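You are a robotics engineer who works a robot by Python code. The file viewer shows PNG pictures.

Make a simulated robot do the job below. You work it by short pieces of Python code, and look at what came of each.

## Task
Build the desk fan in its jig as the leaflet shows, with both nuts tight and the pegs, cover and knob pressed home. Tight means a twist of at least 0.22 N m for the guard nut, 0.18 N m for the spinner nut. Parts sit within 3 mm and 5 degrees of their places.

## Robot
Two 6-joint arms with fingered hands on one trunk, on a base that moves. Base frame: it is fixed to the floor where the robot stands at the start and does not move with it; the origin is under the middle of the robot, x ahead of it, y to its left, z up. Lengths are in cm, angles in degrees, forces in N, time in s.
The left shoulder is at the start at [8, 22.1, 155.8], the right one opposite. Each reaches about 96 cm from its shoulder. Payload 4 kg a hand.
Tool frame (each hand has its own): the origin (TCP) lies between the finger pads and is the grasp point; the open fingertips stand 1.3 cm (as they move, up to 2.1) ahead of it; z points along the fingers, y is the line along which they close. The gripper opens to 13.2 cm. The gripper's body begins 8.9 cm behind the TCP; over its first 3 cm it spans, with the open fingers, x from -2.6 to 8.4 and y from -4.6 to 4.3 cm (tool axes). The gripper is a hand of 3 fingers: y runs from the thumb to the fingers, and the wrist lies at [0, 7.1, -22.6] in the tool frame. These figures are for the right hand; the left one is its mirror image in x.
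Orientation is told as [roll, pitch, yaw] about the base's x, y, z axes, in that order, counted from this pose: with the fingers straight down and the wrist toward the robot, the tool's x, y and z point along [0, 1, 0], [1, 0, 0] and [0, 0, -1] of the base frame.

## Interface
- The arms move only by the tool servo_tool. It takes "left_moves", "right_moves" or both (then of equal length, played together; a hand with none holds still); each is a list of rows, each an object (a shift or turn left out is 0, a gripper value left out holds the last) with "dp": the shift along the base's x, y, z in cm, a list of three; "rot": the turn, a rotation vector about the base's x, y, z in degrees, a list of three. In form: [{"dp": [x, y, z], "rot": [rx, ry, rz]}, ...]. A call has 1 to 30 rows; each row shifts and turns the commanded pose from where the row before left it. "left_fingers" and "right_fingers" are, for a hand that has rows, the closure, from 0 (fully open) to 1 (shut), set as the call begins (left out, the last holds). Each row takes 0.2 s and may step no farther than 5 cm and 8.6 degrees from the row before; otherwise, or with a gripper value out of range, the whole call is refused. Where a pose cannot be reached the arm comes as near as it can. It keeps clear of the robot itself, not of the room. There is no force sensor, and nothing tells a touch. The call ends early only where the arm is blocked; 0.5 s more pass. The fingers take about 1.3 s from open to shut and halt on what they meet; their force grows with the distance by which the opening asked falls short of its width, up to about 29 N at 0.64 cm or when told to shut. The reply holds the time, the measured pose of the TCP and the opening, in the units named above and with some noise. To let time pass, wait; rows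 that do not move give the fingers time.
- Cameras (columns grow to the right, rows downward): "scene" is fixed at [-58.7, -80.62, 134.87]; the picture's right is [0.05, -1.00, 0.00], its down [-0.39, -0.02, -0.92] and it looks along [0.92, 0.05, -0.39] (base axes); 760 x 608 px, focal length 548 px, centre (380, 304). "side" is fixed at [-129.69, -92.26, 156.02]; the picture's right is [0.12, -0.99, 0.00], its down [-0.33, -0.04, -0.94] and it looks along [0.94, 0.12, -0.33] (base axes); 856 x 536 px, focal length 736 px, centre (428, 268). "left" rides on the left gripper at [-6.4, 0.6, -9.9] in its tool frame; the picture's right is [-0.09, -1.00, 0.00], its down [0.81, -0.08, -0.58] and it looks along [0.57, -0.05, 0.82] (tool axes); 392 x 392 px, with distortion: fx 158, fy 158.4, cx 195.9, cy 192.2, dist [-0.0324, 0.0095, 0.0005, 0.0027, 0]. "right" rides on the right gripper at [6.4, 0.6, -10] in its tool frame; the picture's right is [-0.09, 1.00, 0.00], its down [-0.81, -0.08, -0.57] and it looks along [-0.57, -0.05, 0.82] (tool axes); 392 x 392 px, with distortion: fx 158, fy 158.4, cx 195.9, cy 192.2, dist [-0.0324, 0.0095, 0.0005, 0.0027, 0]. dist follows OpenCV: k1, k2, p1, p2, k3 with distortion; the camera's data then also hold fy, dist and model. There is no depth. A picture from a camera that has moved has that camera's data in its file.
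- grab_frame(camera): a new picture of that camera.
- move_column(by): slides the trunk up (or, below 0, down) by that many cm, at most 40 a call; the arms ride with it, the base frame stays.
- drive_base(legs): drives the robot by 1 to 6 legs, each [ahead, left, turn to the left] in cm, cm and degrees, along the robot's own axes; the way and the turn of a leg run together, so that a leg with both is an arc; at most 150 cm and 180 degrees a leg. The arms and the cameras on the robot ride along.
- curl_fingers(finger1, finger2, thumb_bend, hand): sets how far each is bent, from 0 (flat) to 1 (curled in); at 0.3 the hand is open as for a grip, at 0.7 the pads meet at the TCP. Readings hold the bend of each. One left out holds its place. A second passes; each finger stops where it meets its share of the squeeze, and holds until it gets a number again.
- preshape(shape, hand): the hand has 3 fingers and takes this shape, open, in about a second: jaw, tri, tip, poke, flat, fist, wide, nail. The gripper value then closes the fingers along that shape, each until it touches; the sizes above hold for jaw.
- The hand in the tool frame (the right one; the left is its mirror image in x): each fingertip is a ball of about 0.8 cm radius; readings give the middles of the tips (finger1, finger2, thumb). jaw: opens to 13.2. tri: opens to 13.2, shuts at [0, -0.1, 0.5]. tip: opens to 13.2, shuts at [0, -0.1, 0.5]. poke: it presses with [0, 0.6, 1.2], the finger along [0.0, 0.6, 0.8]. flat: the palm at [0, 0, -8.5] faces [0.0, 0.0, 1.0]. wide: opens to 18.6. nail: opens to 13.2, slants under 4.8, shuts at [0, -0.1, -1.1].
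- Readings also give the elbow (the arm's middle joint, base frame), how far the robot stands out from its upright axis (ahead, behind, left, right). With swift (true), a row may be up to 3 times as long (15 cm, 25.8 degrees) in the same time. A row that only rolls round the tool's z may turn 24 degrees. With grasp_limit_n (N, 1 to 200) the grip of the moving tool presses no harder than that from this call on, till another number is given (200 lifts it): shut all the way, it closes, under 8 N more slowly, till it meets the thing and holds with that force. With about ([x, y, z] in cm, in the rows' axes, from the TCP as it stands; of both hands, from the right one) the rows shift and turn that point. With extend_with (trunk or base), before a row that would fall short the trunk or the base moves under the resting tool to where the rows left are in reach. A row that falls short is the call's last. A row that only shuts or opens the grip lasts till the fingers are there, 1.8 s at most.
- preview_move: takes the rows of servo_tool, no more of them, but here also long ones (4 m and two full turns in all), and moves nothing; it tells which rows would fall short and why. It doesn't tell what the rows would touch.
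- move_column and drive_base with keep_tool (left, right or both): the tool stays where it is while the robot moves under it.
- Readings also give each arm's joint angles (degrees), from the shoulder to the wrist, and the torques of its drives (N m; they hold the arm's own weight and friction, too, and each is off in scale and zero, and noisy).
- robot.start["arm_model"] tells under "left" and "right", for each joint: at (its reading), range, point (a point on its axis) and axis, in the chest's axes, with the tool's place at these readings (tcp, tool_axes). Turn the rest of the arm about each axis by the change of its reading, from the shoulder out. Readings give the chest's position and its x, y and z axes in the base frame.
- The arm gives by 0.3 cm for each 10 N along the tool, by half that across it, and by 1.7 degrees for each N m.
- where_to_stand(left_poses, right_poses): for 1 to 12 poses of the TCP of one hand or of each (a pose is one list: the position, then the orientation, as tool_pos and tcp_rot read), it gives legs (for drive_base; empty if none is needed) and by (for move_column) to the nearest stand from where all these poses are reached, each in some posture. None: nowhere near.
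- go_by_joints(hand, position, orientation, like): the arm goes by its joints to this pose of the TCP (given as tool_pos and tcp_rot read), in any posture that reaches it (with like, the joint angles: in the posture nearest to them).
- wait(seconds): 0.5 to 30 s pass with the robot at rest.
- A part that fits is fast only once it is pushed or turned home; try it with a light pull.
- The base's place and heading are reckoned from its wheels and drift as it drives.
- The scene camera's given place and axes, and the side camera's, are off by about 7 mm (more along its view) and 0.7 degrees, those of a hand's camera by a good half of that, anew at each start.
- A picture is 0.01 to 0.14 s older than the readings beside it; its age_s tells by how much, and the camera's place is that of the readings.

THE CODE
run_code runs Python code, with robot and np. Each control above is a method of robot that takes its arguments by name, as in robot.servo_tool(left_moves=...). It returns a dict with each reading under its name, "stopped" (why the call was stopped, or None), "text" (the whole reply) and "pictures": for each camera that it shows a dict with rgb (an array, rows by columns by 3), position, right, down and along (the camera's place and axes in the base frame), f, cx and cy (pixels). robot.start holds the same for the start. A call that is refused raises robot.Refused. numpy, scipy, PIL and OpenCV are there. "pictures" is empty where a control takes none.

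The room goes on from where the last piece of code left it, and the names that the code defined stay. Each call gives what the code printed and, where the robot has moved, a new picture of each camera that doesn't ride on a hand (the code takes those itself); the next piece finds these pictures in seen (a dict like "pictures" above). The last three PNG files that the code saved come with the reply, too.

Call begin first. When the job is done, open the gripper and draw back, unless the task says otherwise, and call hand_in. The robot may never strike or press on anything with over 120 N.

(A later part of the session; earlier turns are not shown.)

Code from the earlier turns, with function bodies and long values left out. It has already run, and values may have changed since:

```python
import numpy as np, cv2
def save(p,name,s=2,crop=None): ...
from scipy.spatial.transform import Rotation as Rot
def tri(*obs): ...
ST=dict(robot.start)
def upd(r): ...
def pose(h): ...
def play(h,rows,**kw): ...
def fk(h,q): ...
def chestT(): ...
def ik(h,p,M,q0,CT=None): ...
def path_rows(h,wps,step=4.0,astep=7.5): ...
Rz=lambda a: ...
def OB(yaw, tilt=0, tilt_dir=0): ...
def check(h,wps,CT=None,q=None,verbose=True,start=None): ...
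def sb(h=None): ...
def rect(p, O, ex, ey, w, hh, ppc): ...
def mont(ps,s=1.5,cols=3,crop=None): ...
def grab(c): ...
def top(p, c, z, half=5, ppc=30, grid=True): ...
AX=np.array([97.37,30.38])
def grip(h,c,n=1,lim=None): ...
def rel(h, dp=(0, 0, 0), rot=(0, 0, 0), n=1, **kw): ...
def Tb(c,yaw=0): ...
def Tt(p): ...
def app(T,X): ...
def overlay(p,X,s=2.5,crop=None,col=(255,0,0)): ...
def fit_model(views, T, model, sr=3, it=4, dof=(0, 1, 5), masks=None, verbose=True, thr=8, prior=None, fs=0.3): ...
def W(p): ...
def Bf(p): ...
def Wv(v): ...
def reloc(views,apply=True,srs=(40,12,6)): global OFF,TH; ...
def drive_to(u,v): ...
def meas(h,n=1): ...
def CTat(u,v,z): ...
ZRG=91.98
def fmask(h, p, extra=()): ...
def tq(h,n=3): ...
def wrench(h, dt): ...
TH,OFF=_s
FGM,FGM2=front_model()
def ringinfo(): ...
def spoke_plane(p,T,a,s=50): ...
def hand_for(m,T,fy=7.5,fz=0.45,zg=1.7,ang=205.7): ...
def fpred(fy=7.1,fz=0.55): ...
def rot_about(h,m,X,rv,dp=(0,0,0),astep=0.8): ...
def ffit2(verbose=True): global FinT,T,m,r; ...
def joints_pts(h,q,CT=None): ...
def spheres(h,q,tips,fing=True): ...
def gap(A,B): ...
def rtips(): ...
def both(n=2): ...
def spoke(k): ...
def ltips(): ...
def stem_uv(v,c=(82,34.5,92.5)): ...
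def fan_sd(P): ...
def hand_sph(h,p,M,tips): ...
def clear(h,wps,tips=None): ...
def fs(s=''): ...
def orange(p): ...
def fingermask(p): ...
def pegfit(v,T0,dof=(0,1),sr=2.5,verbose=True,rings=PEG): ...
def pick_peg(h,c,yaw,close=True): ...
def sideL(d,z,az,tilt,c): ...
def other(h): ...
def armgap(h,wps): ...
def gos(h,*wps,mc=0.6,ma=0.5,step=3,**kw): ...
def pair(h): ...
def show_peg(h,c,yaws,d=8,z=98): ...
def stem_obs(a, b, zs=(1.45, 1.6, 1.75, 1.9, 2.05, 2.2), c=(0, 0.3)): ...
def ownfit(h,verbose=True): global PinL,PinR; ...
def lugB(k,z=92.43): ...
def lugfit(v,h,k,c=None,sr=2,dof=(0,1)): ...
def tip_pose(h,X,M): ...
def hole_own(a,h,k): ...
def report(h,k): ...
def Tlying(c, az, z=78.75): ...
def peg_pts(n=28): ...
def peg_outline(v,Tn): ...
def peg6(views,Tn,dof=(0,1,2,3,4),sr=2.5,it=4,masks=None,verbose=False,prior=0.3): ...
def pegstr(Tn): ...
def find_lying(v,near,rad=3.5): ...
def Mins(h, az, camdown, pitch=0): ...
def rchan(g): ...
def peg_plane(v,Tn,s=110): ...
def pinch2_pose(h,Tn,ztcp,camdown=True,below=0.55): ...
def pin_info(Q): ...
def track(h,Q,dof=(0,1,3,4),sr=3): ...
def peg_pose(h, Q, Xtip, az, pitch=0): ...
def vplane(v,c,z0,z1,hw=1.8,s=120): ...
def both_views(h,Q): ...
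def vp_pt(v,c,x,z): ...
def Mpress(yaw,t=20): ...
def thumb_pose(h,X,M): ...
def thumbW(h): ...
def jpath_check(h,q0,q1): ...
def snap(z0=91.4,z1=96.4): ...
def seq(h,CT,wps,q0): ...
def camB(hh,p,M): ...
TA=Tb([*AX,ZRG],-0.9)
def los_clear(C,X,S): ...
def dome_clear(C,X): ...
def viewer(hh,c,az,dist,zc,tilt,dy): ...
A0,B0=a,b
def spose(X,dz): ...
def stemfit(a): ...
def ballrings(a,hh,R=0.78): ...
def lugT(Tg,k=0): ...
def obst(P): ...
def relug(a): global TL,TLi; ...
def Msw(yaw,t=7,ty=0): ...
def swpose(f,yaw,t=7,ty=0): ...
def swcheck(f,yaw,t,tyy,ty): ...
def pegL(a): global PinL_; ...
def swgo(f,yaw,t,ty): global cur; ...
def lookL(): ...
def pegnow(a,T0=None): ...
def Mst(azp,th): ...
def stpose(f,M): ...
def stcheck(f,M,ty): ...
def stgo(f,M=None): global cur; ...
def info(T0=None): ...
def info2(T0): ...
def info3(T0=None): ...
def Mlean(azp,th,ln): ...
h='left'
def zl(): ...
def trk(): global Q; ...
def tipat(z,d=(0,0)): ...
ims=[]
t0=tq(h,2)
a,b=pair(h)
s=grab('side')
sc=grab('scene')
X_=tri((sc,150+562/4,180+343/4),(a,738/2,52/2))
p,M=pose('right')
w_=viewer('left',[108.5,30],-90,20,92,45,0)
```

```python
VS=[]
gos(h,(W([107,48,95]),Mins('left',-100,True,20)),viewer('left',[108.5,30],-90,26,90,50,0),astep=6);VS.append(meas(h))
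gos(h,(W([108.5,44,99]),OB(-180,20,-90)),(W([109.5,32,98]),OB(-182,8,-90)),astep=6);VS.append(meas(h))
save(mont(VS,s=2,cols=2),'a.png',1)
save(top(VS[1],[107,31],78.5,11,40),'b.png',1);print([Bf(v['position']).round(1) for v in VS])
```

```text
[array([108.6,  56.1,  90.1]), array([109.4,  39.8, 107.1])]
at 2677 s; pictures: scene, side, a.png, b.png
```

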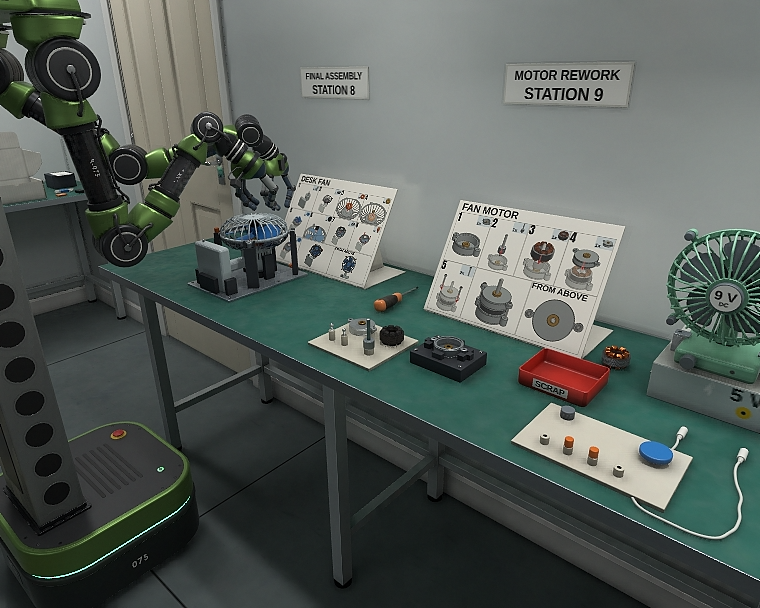

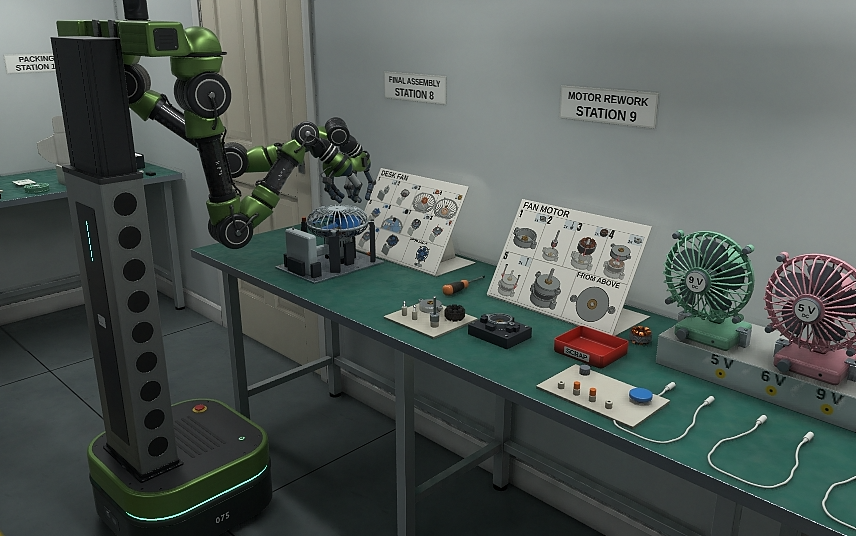

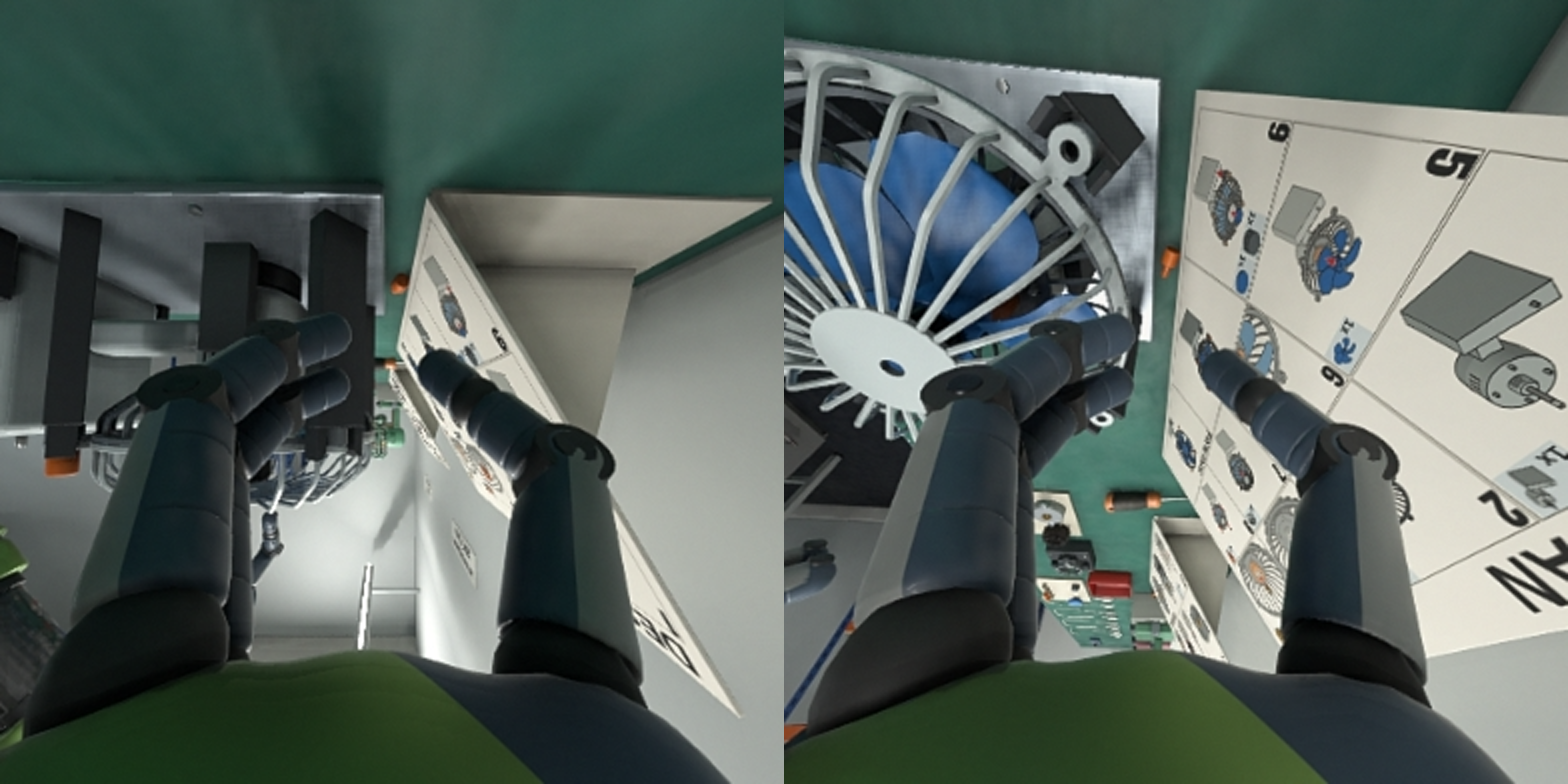

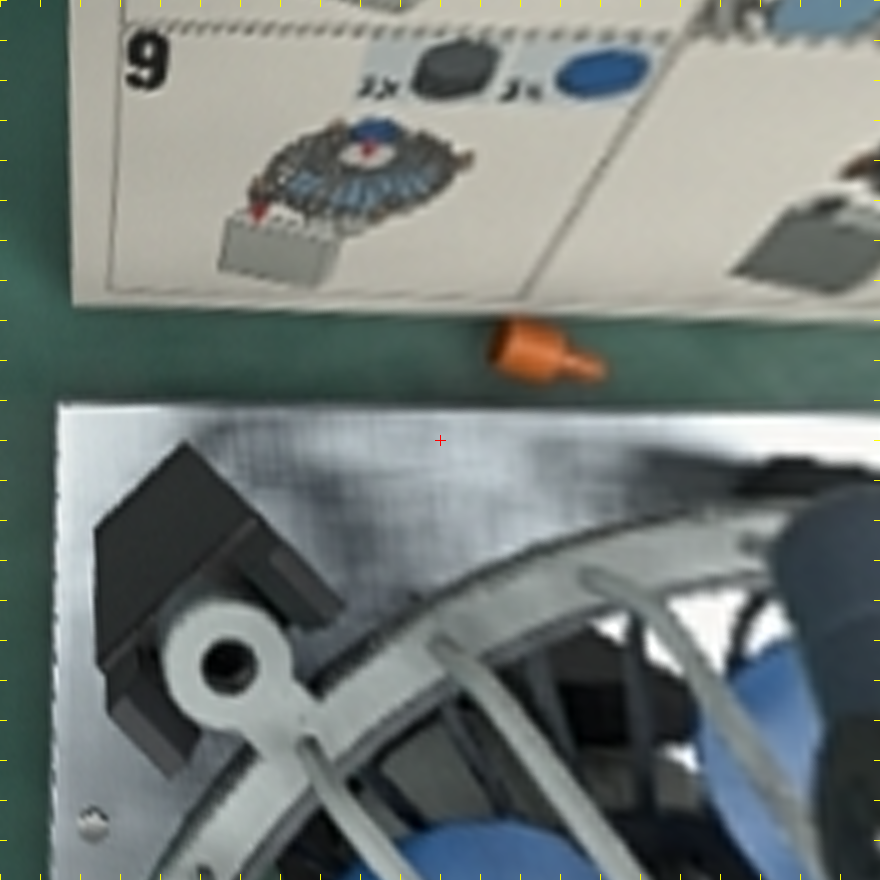

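```python
TA_=peg6([VS[1]],Tlying([109.2,28.9],-103,78.85),dof=(0,2,4),sr=3,it=5,verbose=True)
T0=Tt(A0);im=rect(B0,app(T0,np.array([[-11,0,2]]))[0],-T0[:3,2],T0[:3,0],30,19,45).copy()
for z in range(0,-28,-2): x=int((2-z)*45);im[::6,x]=(255,255,0);cv2.putText(im,str(z),(x+2,12),0,0.45,(255,255,0),1)
for x in range(-10,8,2): y=int((x+11)*45);im[y,::6]=(255,255,0);cv2.putText(im,str(x),(2,y-2),0,0.45,(255,255,0),1)
save(im,'a.png',1)
v=VS[0];im=rect(v,W([96,39.7,106]),Wv([1,0,0]),np.array([0,0,-1.]),28,30,30).copy()
for u in range(96,124,2): x=int((u-96)*30);im[::6,x]=(255,255,0);cv2.putText(im,str(u),(x+2,12),0,0.4,(255,255,0),1)
for z in range(78,106,2): y=int((106-z)*30);im[y,::6]=(255,255,0);cv2.putText(im,str(z),(2,y-2),0,0.45,(255,255,0),1)
save(im,'b.png',1);print(Bf(B0['position']),Bf(A0['tp']))
```

```text
peg head centre [109.21  28.71  78.85] stem az -106.2 el 0.0 n 53 med 0.29
[89.219 43.688 98.418] [105.884  38.814  94.741]
at 2677 s; pictures: a.png, b.png
```

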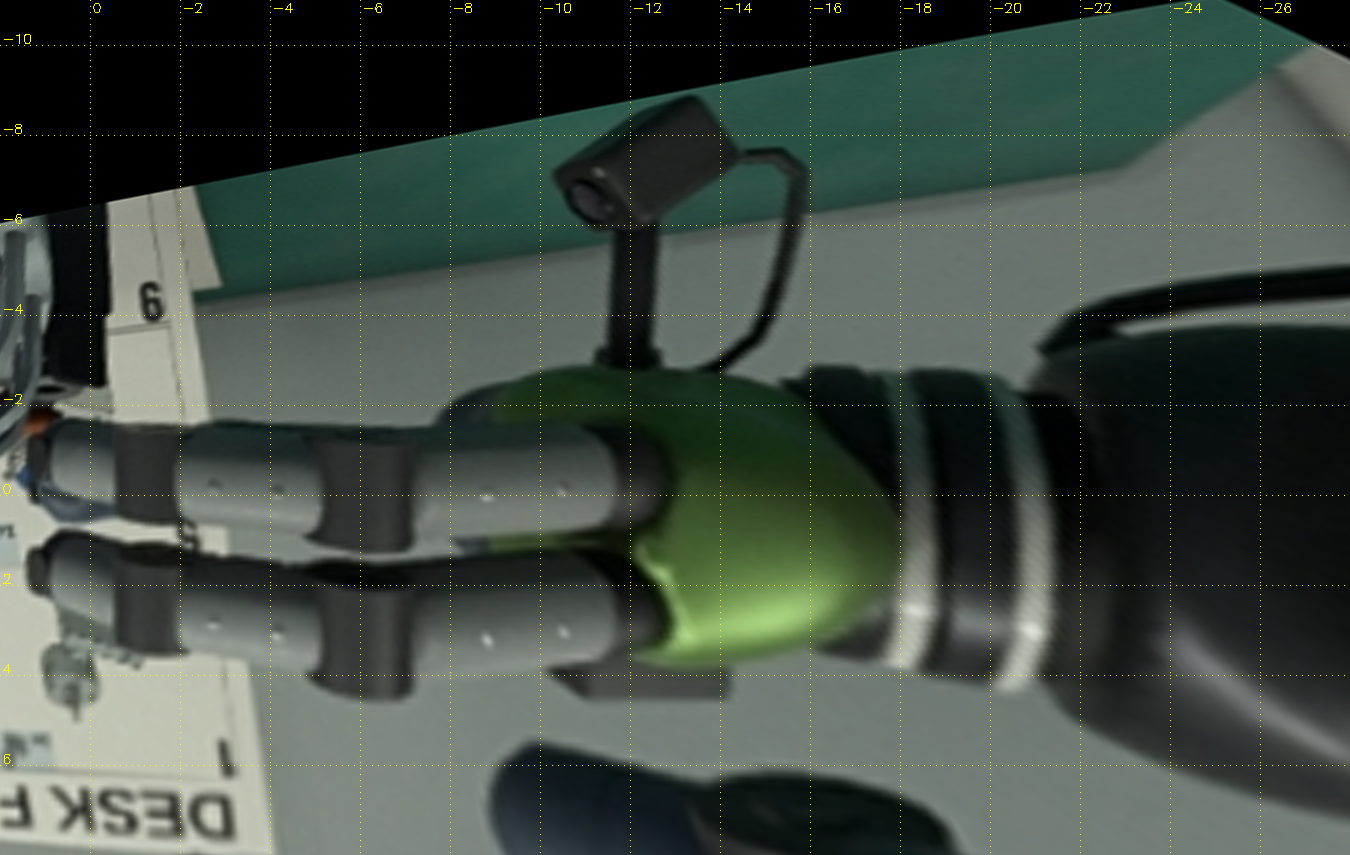

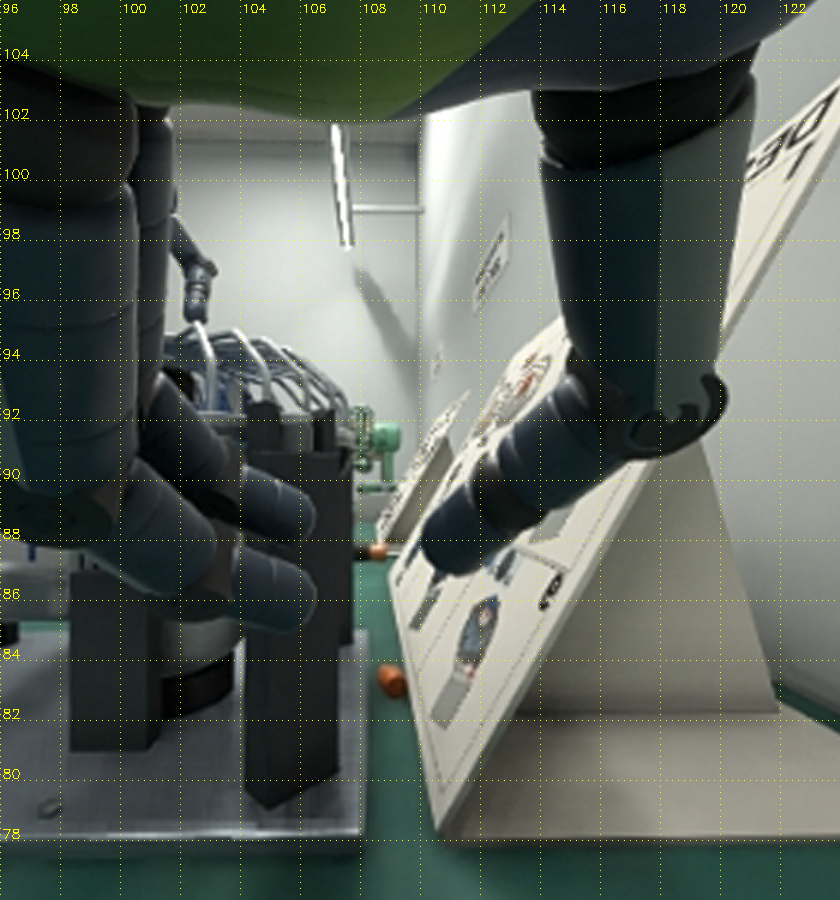

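```python
LN=np.array([-np.cos(np.radians(28.5)),0.022,np.sin(np.radians(28.5))]);LN/=np.linalg.norm(LN)
def env_sd(P,ground=True):
    d=P[:,:2]-AX;rr=np.hypot(d[:,0],d[:,1]);z=P[:,2]
    prof=np.array([[0,97.0],[3,97.0],[7.15,96.5],[9.65,94.25],[9.9,92.4],[9.9,91.2],[9.6,89.6],[7.0,87.5],[6.5,78]]);Q=np.c_[rr,z];dd=np.full(len(P),1e3)
    for a,b in zip(prof[:-1],prof[1:]):
        s=np.clip((Q-a)@(b-a)/((b-a)@(b-a)),0,1);dd=np.minimum(dd,np.linalg.norm(Q-a-s[:,None]*(b-a),axis=1))
    ins=(z<97)&(rr<np.interp(z,prof[:0:-1,1],prof[:0:-1,0]));dd[ins]*=-1
    def box(L,lo,hi): q=np.maximum(lo-L,L-hi);return np.linalg.norm(np.maximum(q,0),axis=1)+np.minimum(q.max(1),0)
    for k_ in range(4): dd=np.minimum(dd,box(np.c_[d,z]@Rz(44.05+90*k_),np.array([10.2,-1.6,78]),np.array([11.95,1.6,92.8 if k_!=1 else 93.8])))
    dd=np.minimum(dd,box(P,np.array([79.8,21.8,78]),np.array([84.5,38.7,92.7])))
    lf=(P-[110.1,29,78.3])@LN;lf=np.maximum(np.maximum(lf,np.minimum(-lf-0.6,P[:,0]-125)),np.maximum(np.maximum(P[:,1]-40,-2-P[:,1]),z-104.5));dd=np.minimum(dd,lf)
    if ground: dd=np.minimum(dd,np.minimum(z-78.2,box(P,np.array([79.4,20.1,77]),np.array([107.9,40.7,78.8]))))
    return dd
def hand_pts(hh,tips):
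    S=[];sx=1 if hh=='right' else -1
    def sg(a,b,r0,r1,n=5):
        for s in np.linspace(0,1,n): S.append(np.r_[np.array(a,float)*(1-s)+np.array(b,float)*s,r0+(r1-r0)*s])
    for i,tp in list(enumerate(tips))[::-1]:
        s_=1 if i<2 else -1;tp=np.array(tp);kn=np.array([tp[0],s_*max(abs(tp[1])*0.35+3.6,abs(tp[1])-0.8),-4.2 if abs(tp[1])<8 else -5.2]);bs=np.array([tp[0],s_*2.9,-9.3])
        sg(tp,kn,0.82,1.3);sg(kn,bs,1.4,1.45)
    for z in(-11.3,-13.6): sg((0,-1.9,z),(0,1.7,z),2.85,2.85,3)
    sg((-sx*2.4,0,-10.5),(-sx*2.4,0,-13.5),1.2,1.2,2);sg((0,1,-15.5),(0,7.1,-22.6),3.4,4.8);sg((sx*3,0.6,-11.6),(sx*6,0.6,-11.6),0.7,0.7,3);sg((sx*6.7,0.6,-10.8),(sx*7.9,0.6,-13),1.35,1.35,3)
    return np.array(S)
TIPS={'open':[[1.2,2.1,0.5],[-1.2,2.1,0.5],[0,-7.5,0.4]],'mid':[[1.2,4.5,0.5],[-1.2,4.5,0.5],[0,-5,0.4]]}
def MB(x): return OB(x[0])@Rot.from_rotvec([x[1],x[2],0],degrees=True).as_matrix()
def sweep_clear(hh,x,S,path):
    Mb=Rz(-TH)@MB(x);rel_=(S[:,:3]-S[0,:3])@Mb.T
    return min((env_sd(rel_[2:]+X_)-S[2:,3]).min() for X_ in path)
from scipy.optimize import minimize
rng=np.random.default_rng(0);RES={}
for hh,path in(('right',[np.array([109.1,v_,79.4]) for v_ in(30.4,27,24,21,18)]),('left',[np.array([109.2,v_,79.4]) for v_ in(26,29,32,35,38,42)])):
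    S=hand_pts(hh,TIPS['open']);out=[]
    X0=np.c_[rng.uniform(-180,180,2500),rng.uniform(-80,20,2500),rng.uniform(-50,50,2500)];sc_=np.array([sweep_clear(hh,x,S,path[:2]) for x in X0])
    for i in np.argsort(-sc_)[:10]:
        r=minimize(lambda x:-sweep_clear(hh,x,S,path),X0[i],method='Nelder-Mead',options={'maxfev':150});out.append((round(-r.fun,2),r.x.round(0).tolist()))
    RES[hh]=sorted(out,reverse=True);print(hh,RES[hh])
```

```text
right [(np.float64(0.25), [72.0, -88.0, 20.0]), (np.float64(0.06), [75.0, -92.0, 18.0]), (np.float64(-0.03), [85.0, -95.0, 4.0]), (np.float64(-0.29), [68.0, -59.0, 26.0]), (np.float64(-0.42), [-90.0, -10.0, -0.0]), (np.float64(-0.44), [103.0, -26.0, 24.0]), (np.float64(-0.51), [-83.0, -19.0, -1.0]), (np.float64(-0.56), [-72.0, -36.0, -6.0]), (np.float64(-0.56), [-72.0, -36.0, -6.0]), (np.float64(-0.56), [-76.0, -30.0, -4.0])]
left [(np.float64(-0.38), [-111.0, -31.0, -22.0]), (np.float64(-0.42), [-81.0, -34.0, -22.0]), (np.float64(-0.43), [-82.0, -34.0, -22.0]), (np.float64(-0.44), [-85.0, -34.0, -22.0]), (np.float64(-0.47), [73.0, -31.0, 4.0]), (np.float64(-0.47), [72.0, -32.0, 4.0]), (np.float64(-0.97), [61.0, -43.0, 11.0]), (np.float64(-1.29), [60.0, -52.0, 15.0]), (np.float64(-1.5), [-114.0, -9.0, -33.0]), (np.float64(-1.89), [-136.0, -20.0, -42.0])]
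at 2677 s; pictures: none, as the robot has not moved
```

```python
S=hand_pts('right',TIPS['open'])
def lim(x,path,S=S):
    Mb=Rz(-TH)@MB(x);rel_=(S[:,:3]-S[0,:3])@Mb.T;D=np.array([env_sd(rel_+X_)-S[:,3] for X_ in path]).min(0);o=np.argsort(D)[:7];return [(S[i,:3].round(1).tolist(),round(float(D[i]),2)) for i in o],(Mb[:,2]).round(2),(Mb[:,0]).round(2)
pA=[np.array([109.1,v_,79.4]) for v_ in(30.4,27,24,21,18)];pB=[np.array([109.1,v_,80.3]) for v_ in(28.7,26,23,20,17)]
print(lim([72,-88,20],pA))
for path in(pA,pB):
    out=[]
    for x0 in([72,-88,20],[85,-70,5],[75,-60,15],[90,-45,10],[65,-80,30]):
        r=minimize(lambda x:-sweep_clear('right',x,S,path),x0,method='Nelder-Mead',options={'maxfev':250,'initial_simplex':np.array(x0)+np.r_[np.zeros((1,3)),8*np.eye(3)]});out.append((round(-r.fun,2),r.x.round(0).tolist()))
    print(sorted(out,reverse=True))
for st in[(44,50,136),(44,40,136),(44,30,136),(44,20,136),(44,30,128),(44,40,128),(44,20,128)]:
    o=[]
    for x in([72,-88,20],[75,-70,18]):
        M=MB(x);q=None;res=[]
        for X_ in(pA[0],pA[-1]):
            q,e,mg=ik('right',W(X_)-M@S[0,:3],M,[0,30,0,70,-70,-70,-30] if q is None else q,CTat(*st));res.append((round(e,1),round(mg)))
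        o.append((res,q.round(0).tolist()))
    print(st,o)
```

```text
([([6.7, 0.6, -10.8], 0.21), ([0.0, -6.7, -4.2], 0.23), ([-2.4, 0.0, -10.5], 0.29), ([0.0, -6.7, -4.2], 0.33), ([0.0, -6.9, -3.1], 0.34), ([0.0, -7.1, -1.9], 0.34), ([0.0, -7.3, -0.8], 0.34)], array([0.09, 1.  , 0.  ]), array([-0.97,  0.09,  0.22]))
[(np.float64(0.42), [77.0, -87.0, 12.0]), (np.float64(0.38), [78.0, -87.0, 11.0]), (np.float64(-0.19), [94.0, -57.0, 16.0]), (np.float64(-0.19), [93.0, -57.0, 16.0]), (np.float64(-0.26), [51.0, -84.0, 41.0])]
[(np.float64(0.83), [80.0, -82.0, 11.0]), (np.float64(0.83), [80.0, -82.0, 11.0]), (np.float64(0.79), [76.0, -83.0, 15.0]), (np.float64(0.44), [92.0, -54.0, 16.0]), (np.float64(0.35), [75.0, -56.0, 22.0])]
(44, 50, 136) [([(np.float64(2.5), 10), (np.float64(5.9), 10)], [30.0, 52.0, 0.0, 12.0, 40.0, -91.0, -113.0]), ([(np.float64(0.3), 10), (np.float64(3.1), 10)], [25.0, 56.0, 0.0, 12.0, 25.0, -88.0, -109.0])]
(44, 40, 136) [([(np.float64(0.8), 10), (np.float64(3.1), 10)], [22.0, 50.0, 0.0, 12.0, 44.0, -88.0, -110.0]), ([(np.float64(0.0), 25), (np.float64(0.7), 10)], [16.0, 54.0, 0.0, 12.0, 28.0, -86.0, -104.0])]
(44, 30, 136) [([(np.float64(0.2), 10), (np.float64(1.1), 10)], [13.0, 49.0, 0.0, 12.0, 48.0, -84.0, -106.0]), ([(np.float64(0.0), 30), (np.float64(0.0), 25)], [7.0, 45.0, 0.0, 30.0, 31.0, -90.0, -92.0])]
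(44, 20, 136) [([(np.float64(0.7), 10), (np.float64(0.2), 10)], [3.0, 48.0, 0.0, 12.0, 52.0, -78.0, -102.0]), ([(np.float64(0.2), 10), (np.float64(0.0), 28)], [-2.0, 43.0, 0.0, 34.0, 33.0, -87.0, -84.0])]
(44, 30, 128) [([(np.float64(0.0), 23), (np.float64(0.0), 15)], [13.0, 39.0, 0.0, 45.0, 49.0, -100.0, -90.0]), ([(np.float64(0.0), 16), (np.float64(0.0), 10)], [7.0, 40.0, 0.0, 53.0, 33.0, -105.0, -83.0])]
(44, 40, 128) [([(np.float64(0.0), 16), (np.float64(0.0), 16)], [22.0, 50.0, 0.0, 22.0, 45.0, -99.0, -104.0]), ([(np.float64(0.0), 10), (np.float64(0.0), 8)], [16.0, 45.0, 0.0, 44.0, 30.0, -107.0, -93.0])]
(44, 20, 128) [([(np.float64(0.0), 31), (np.float64(0.0), 21)], [3.0, 35.0, 0.0, 51.0, 51.0, -94.0, -82.0]), ([(np.float64(0.0), 23), (np.float64(0.0), 14)], [-2.0, 39.0, 0.0, 55.0, 34.0, -101.0, -74.0])]
at 2677 s; pictures: none, as the robot has not moved
```

```python
gos('left',(W([100,50,102]),OB(-160)),(W([90,76,104]),OB(-145)),astep=6)
gos('right',(W([90,26,105]),OB(125,10,20)),astep=6,chk=True)
drive_to(44,23)
print(Bf(pose('left')[0]),Bf(pose('right')[0]))
gos('right',(W([95,8,104]),OB(118)));grip('right',0);gos('left',(W([98,47,103]),OB(-135)));grip('left',0)
a,b=pair('right');reloc([a,b]);TA=Tb([*AX,ZRG],-0.9)
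Tg=fit_model([a,b],TA,FGM2,sr=2.5,dof=(0,1,2,5),masks=[fmask('right',a),fmask('left',b)])
grip('left',0.8);upd(robot.curl_fingers(finger1=0.62,finger2=0.62,thumb_bend=0.3,hand='right'));print(ST['right_fingertips'])
upd(robot.move_column(by=float(130-ST['chest position'][2])));sb()
```

```text
(array([43.939, 23.325]), np.float64(-0.20704124644169042))
[ 90.248  49.088 104.197] [ 90.231  -0.939 104.947]
NOT MOVED: ik err 0.00 margin -5.9
Traceback (most recent call last):
  File "code248", line 5, in <module>
    gos('right',(W([95,8,104]),OB(118)));grip('right',0);gos('left',(W([98,47,103]),OB(-135)));grip('left',0)
    ~~~^^^^^^^^^^^^^^^^^^^^^^^^^^^^^^^^^
  File "code147", line 14, in gos
    return go(h,*wps,step=step,**kw)
  File "code13", line 6, in go
    if e>0.3 or m<1.0: print('NOT MOVED: ik err %.2f margin %.1f'%(e,m));raise RuntimeError('unreachable')
                                                                         ^^^^^^^^^^^^^^^^^^^^^^^^^^^^^^^^^
RuntimeError: unreachable
at 2684 s; pictures: scene, side
```

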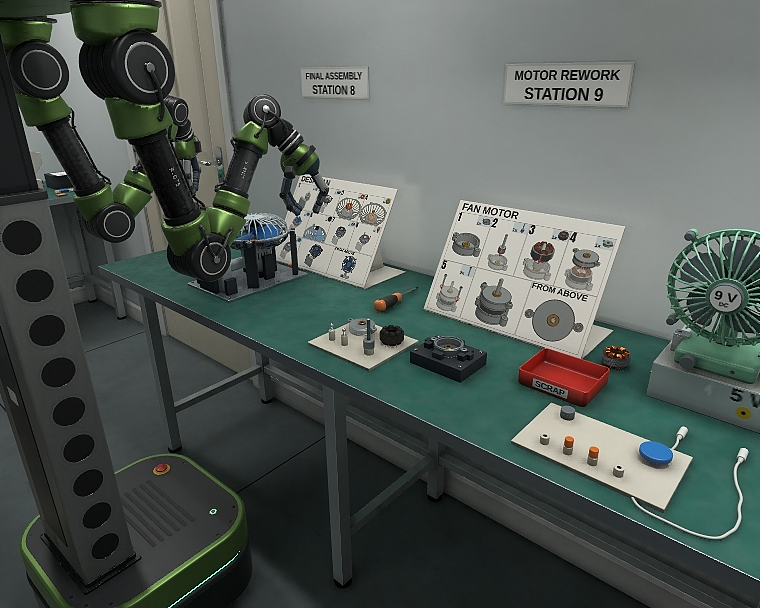

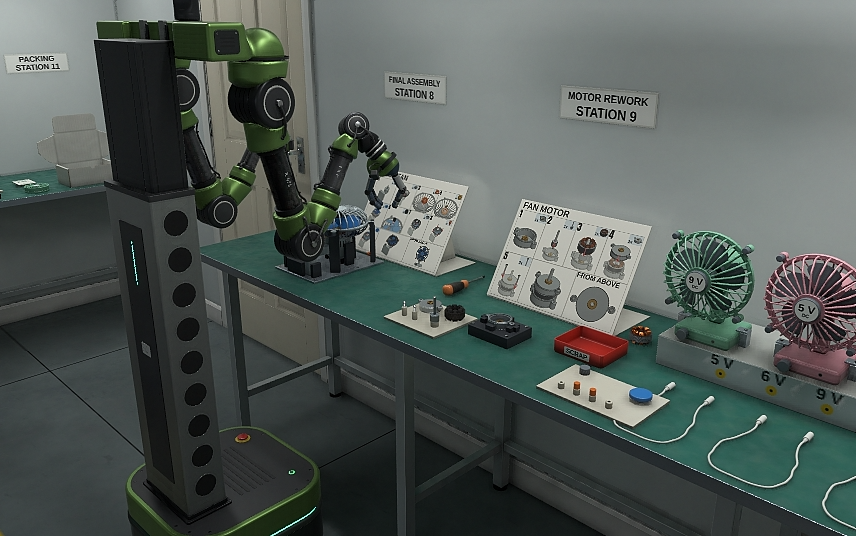

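```python
gos('right',(W([96,9,101]),OB(115,18,30)));grip('right',0);gos('left',(W([98,48,101]),OB(-135,15,-45)));grip('left',0)
a,b=pair('right');reloc([a,b]);TA=Tb([*AX,ZRG],-0.9)
Tg=fit_model([a,b],TA,FGM2,sr=2.5,dof=(0,1,2,5),masks=[fmask('right',a),fmask('left',b)])
grip('left',0.8);upd(robot.curl_fingers(finger1=0.62,finger2=0.62,thumb_bend=0.3,hand='right'));print(ST['right_fingertips'])
gos('left',(W([98,52,101]),OB(-150,25,-60)));gos('right',(W([96,6,101]),OB(115,22,40)))
upd(robot.move_column(by=float(130-ST['chest position'][2])));sb()
save(np.hstack([overlay(a,app(Tg,FGM2[:,:3]),2),overlay(b,app(Tg,FGM2[:,:3]),2)]),'a.png',1)
```

```text
reloc n [102, 86] med 0.06 axis shift [ 0.131  0.032 -0.01 ] dTH -0.19
fit (array([97.27, 30.38, 91.92]), array([ 0.  ,  0.  , -0.82])) n 303 med 0.27
[[1.2, 2.16, 0.6], [-1.24, 2.56, 0.81], [-0.03, -7.49, 0.45]]
left t 2698.5 B [98.182 52.126 94.537] rpy [  25.       0.    -149.817] open 2.71 q [  18.5    9.7  125.3   10.8  -89.8 -154.7]
right t 2698.5 B [96.05   5.958 94.587] rpy [-21.6    -5.3   116.083] open 8.28 q [ -10.     7.6  130.   -29.5 -106.  -113.7]
at 2698 s; pictures: scene, side, a.png
```

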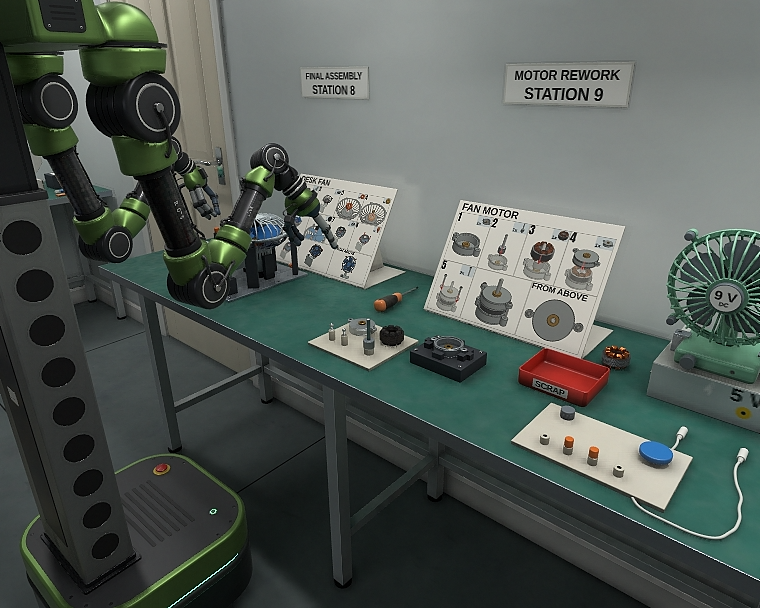

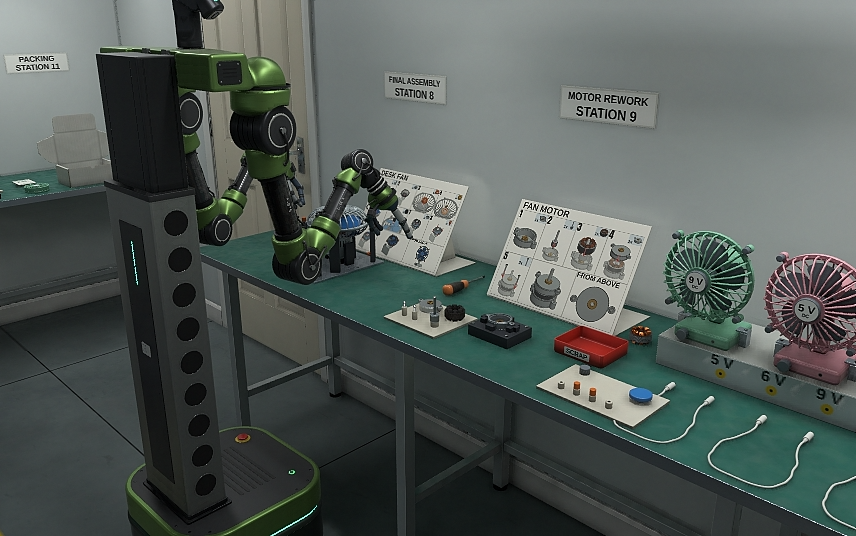

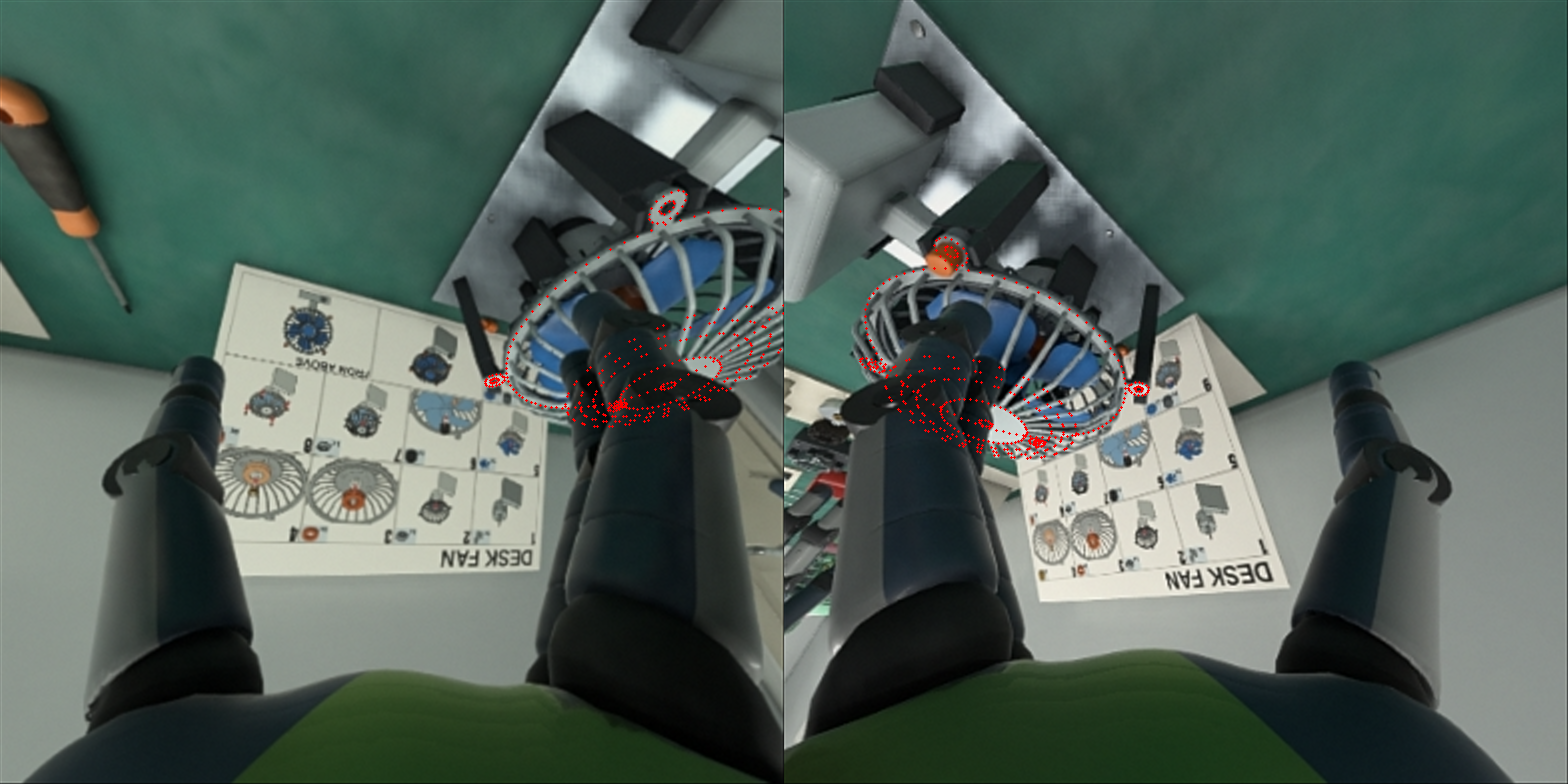

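```python
def envclear(hh,wps,skip=0):
    S=hand_pts(hh,ST[hh+'_fingertips'])[skip:];p,M=pose(hh);q=np.array(ST[hh+'_joint angles'],float);c=ca=1e3;mgm=1e3;em=0
    for p1,M1 in wps:
        rv=Rot.from_matrix(M1@M.T).as_rotvec();n=int(max(2,np.linalg.norm(p1-p)/1.5,np.degrees(np.linalg.norm(rv))/7))
        for i in range(1,n+1):
            pp=p+(p1-p)*i/n;MM=Rot.from_rotvec(rv*i/n).as_matrix()@M;P=(pp+S[:,:3]@MM.T-OFF)@Rz(TH);c=min(c,(env_sd(P)-S[:,3]).min())
            if i%2==0 or i==n:
                q,e,mg=ik(hh,pp,MM,q);mgm=min(mgm,mg);em=max(em,e);A_=spheres(hh,q,ST[hh+'_fingertips'])[:-54];PB=(A_[:,:3]-OFF)@Rz(TH);ok=PB[:,0]>66
                if ok.any(): ca=min(ca,(env_sd(PB[ok])-A_[ok,3]).min())
        p,M=p1,M1
    return round(float(c),2),round(float(ca),2),round(float(mgm)),round(float(em),2)
def ego(hh,*wps,mc=0.4,skip=0,step=3,astep=6,ma=0.5,**kw):
    c=envclear(hh,wps,skip);g=armgap(hh,wps);print('hand %.2f arm %.2f margin %d err %.2f'%c,'gap %.1f'%g)
    if c[0]<mc or c[1]<0.2 or c[2]<1 or c[3]>0.3 or g<ma: raise RuntimeError('not moved')
    return play(hh,path_rows(hh,[(np.array(p,float),M) for p,M in wps],step,astep),**kw)
print(Bf(W([1,2,3])),(W([1,2,3])-OFF)@Rz(TH))
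ego('left',viewer('left',[109,29],-90,25,93,52,0))
h='right';MS=MB([78,-84,12]);THB=np.array([0,-7.5,0.42])
def thp(X): return W(X)-MS@THB,MS
ego(h,(W([100,10,92]),MB([92,-50,12])),thp([106.5,13,83]),thp([108.6,17,81.5]))
a,b=pair(h);sb();save(mont([a,b],s=2,cols=2),'a.png',1)
```

```text
[1. 2. 3.] [1. 2. 3.]
hand 1.17 arm 9.74 margin -7 err 0.00 gap 32.3
Traceback (most recent call last):
  File "code250", line 17, in <module>
    ego('left',viewer('left',[109,29],-90,25,93,52,0))
    ~~~^^^^^^^^^^^^^^^^^^^^^^^^^^^^^^^^^^^^^^^^^^^^^^^
  File "code250", line 14, in ego
    if c[0]<mc or c[1]<0.2 or c[2]<1 or c[3]>0.3 or g<ma: raise RuntimeError('not moved')
                                                          ^^^^^^^^^^^^^^^^^^^^^^^^^^^^^^^
RuntimeError: not moved
at 2698 s; pictures: none, as the robot has not moved
```

```python
for dist,zc,tilt,dy in[(25,93,52,15),(25,91,62,10),(24,90,65,20),(22,90,62,25),(26,92,60,25)]:
    print(dist,zc,tilt,dy,envclear('left',[viewer('left',[109,29],-90,dist,zc,tilt,dy)]))
h='right';MS=MB([78,-84,12]);THB=np.array([0,-7.5,0.42])
def thp(X): return W(X)-MS@THB,MS
print(envclear(h,[(W([100,10,92]),MB([92,-50,12])),thp([106.5,13,83]),thp([108.6,17,81.5])]))
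print(check(h,[(W([100,10,92]),MB([92,-50,12])),thp([106.5,13,83]),thp([108.6,17,81.5]),thp([109.1,28.7,80.6])]))
```

```text
25 93 52 15 (2.4, 8.77, 5, 0.0)
25 91 62 10 (2.38, 9.85, -2, 0.0)
24 90 65 20 (1.46, 8.84, 5, 0.0)
22 90 62 25 (0.27, 7.13, 13, 0.0)
26 92 60 25 (3.67, 9.15, 12, 0.0)
(1.73, 2.24, -14, 0.0)
[   4.   29.    0.   89.   11. -129.  -93.] 0.0 -14
[  10.   29.    0.   67.   46. -104.  -83.] 0.0 11
[  6.  32.   0.  60.  45. -98. -83.] 0.0 17
[ -6.  34.   0.  56.  45. -88. -77.] 0.0 27
(np.float64(8.464657064481087e-12), np.float64(-14.287208526111868))
at 2698 s; pictures: none, as the robot has not moved
```

```python
ego('left',viewer('left',[109,29],-90,24.5,91,61,25))
best=None
for X_,x in[([100,14,86],[105,-45,20]),([101,14,86],[100,-50,25]),([100,14,88],[110,-50,30]),([103,15,86],[95,-45,25]),([100,12,84],[95,-40,10]),([102,16,88],[105,-60,30])]:
    c=envclear(h,[(W(X_),MB(x)),thp([106.5,13,82]),thp([108.6,17,81.5])]);print(X_,x,c)
    if c[0]>0.8 and c[1]>0.8 and (best is None or c[2]>best[0]): best=(c[2],X_,x)
if best and best[0]>1:
    ego(h,(W(best[1]),MB(best[2])),thp([106.5,13,82]),thp([108.6,17,81.5]))
a,b=pair(h);sb();save(mont([a,b],s=2,cols=2),'a.png',1)
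```

```text
hand 2.17 arm 8.41 margin 12 err 0.00 gap 34.2
[100, 14, 86] [105, -45, 20] (1.49, 2.24, -8, 0.0)
[101, 14, 86] [100, -50, 25] (1.17, 2.24, -9, 0.0)
[100, 14, 88] [110, -50, 30] (1.73, 2.24, -12, 0.0)
[103, 15, 86] [95, -45, 25] (1.57, 2.24, -8, 0.0)
[100, 12, 84] [95, -40, 10] (-0.15, 2.24, -3, 0.0)
[102, 16, 88] [105, -60, 30] (0.61, 0.21, -10, 0.0)
left t 2701.0 B [113.816  42.501  91.827] rpy [  61.1      4.5   -157.517] open 2.71 q [  15.2   17.3   90.6   47.4  -51.9 -160.8]
right t 2701.0 B [96.021  5.946 94.537] rpy [-21.6    -5.3   116.083] open 8.28 q [ -10.     7.5  130.   -29.5 -105.9 -113.6]
at 2701 s; pictures: scene, side, a.png
```

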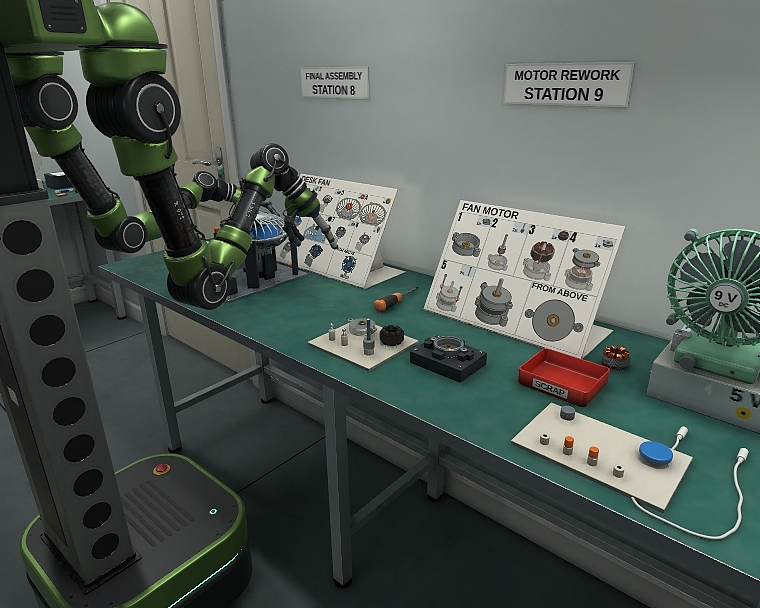

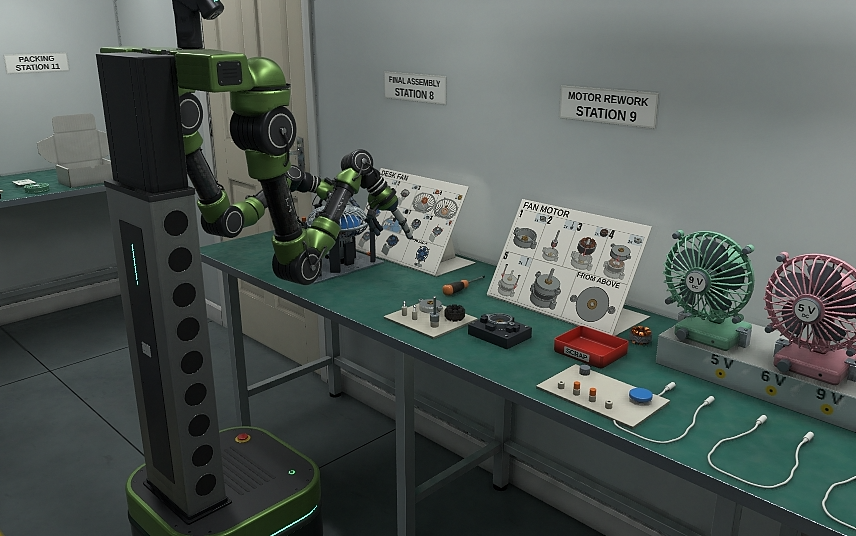

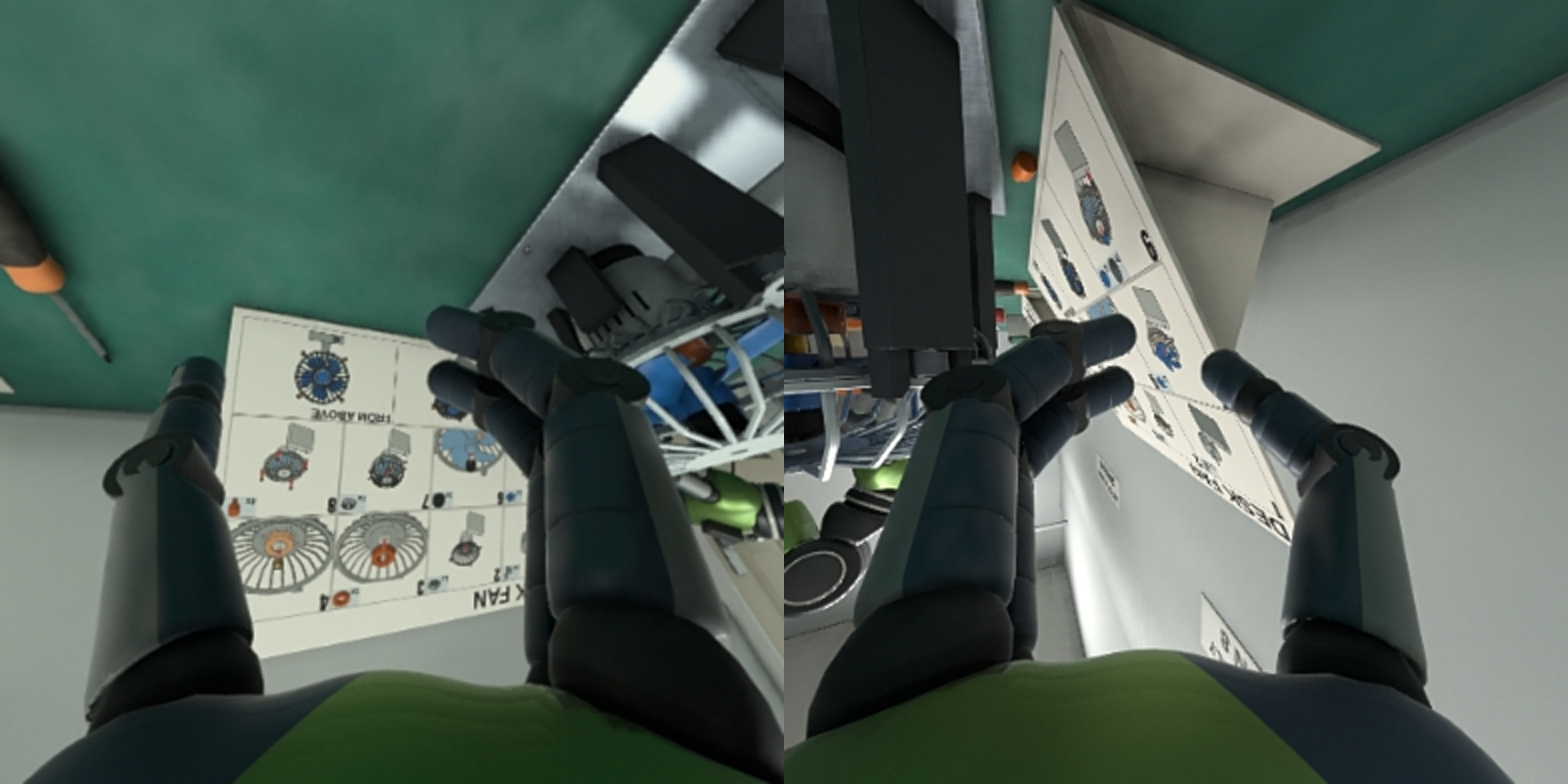

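```python
def jwps(hh,goal,qg,n=8):
    q0=np.array(ST[hh+'_joint angles'],float);q1,e,mg=ik(hh,*goal,qg);out=[]
    for s in np.linspace(0,1,n+1)[1:-1]:
        T_=chestT()@fk(hh,q0+(q1-q0)*s);out.append((T_[:3,3].copy(),T_[:3,:3].copy()))
    return out+[goal]
wp=jwps(h,thp([105.5,12,83]),[10,29,0,67,46,-104,-83]);print([Bf(w[0]).round(0).tolist() for w in wp])
ego(h,*wp,thp([108.6,17,81.5]))
a,b=pair(h);sb();save(mont([a,b],s=2,cols=2),'a.png',1)
```

```text
[[98.0, 8.0, 92.0], [99.0, 10.0, 90.0], [100.0, 11.0, 88.0], [101.0, 12.0, 88.0], [103.0, 13.0, 87.0], [104.0, 13.0, 88.0], [105.0, 13.0, 89.0], [107.0, 12.0, 90.0]]
hand 1.73 arm 2.24 margin 9 err 0.00 gap 21.3
left t 2706.2 B [113.815  42.487  91.827] rpy [  61.1      4.5   -157.517] open 2.71 q [  15.2   17.2   90.8   47.4  -52.  -160.8]
right t 2706.2 B [109.692  17.212  88.597] rpy [ 57.7   -80.4    28.083] open 8.28 q [  5.6  31.4  61.4  45.4 -98.3 -83.2]
at 2706 s; pictures: scene, side, a.png
```

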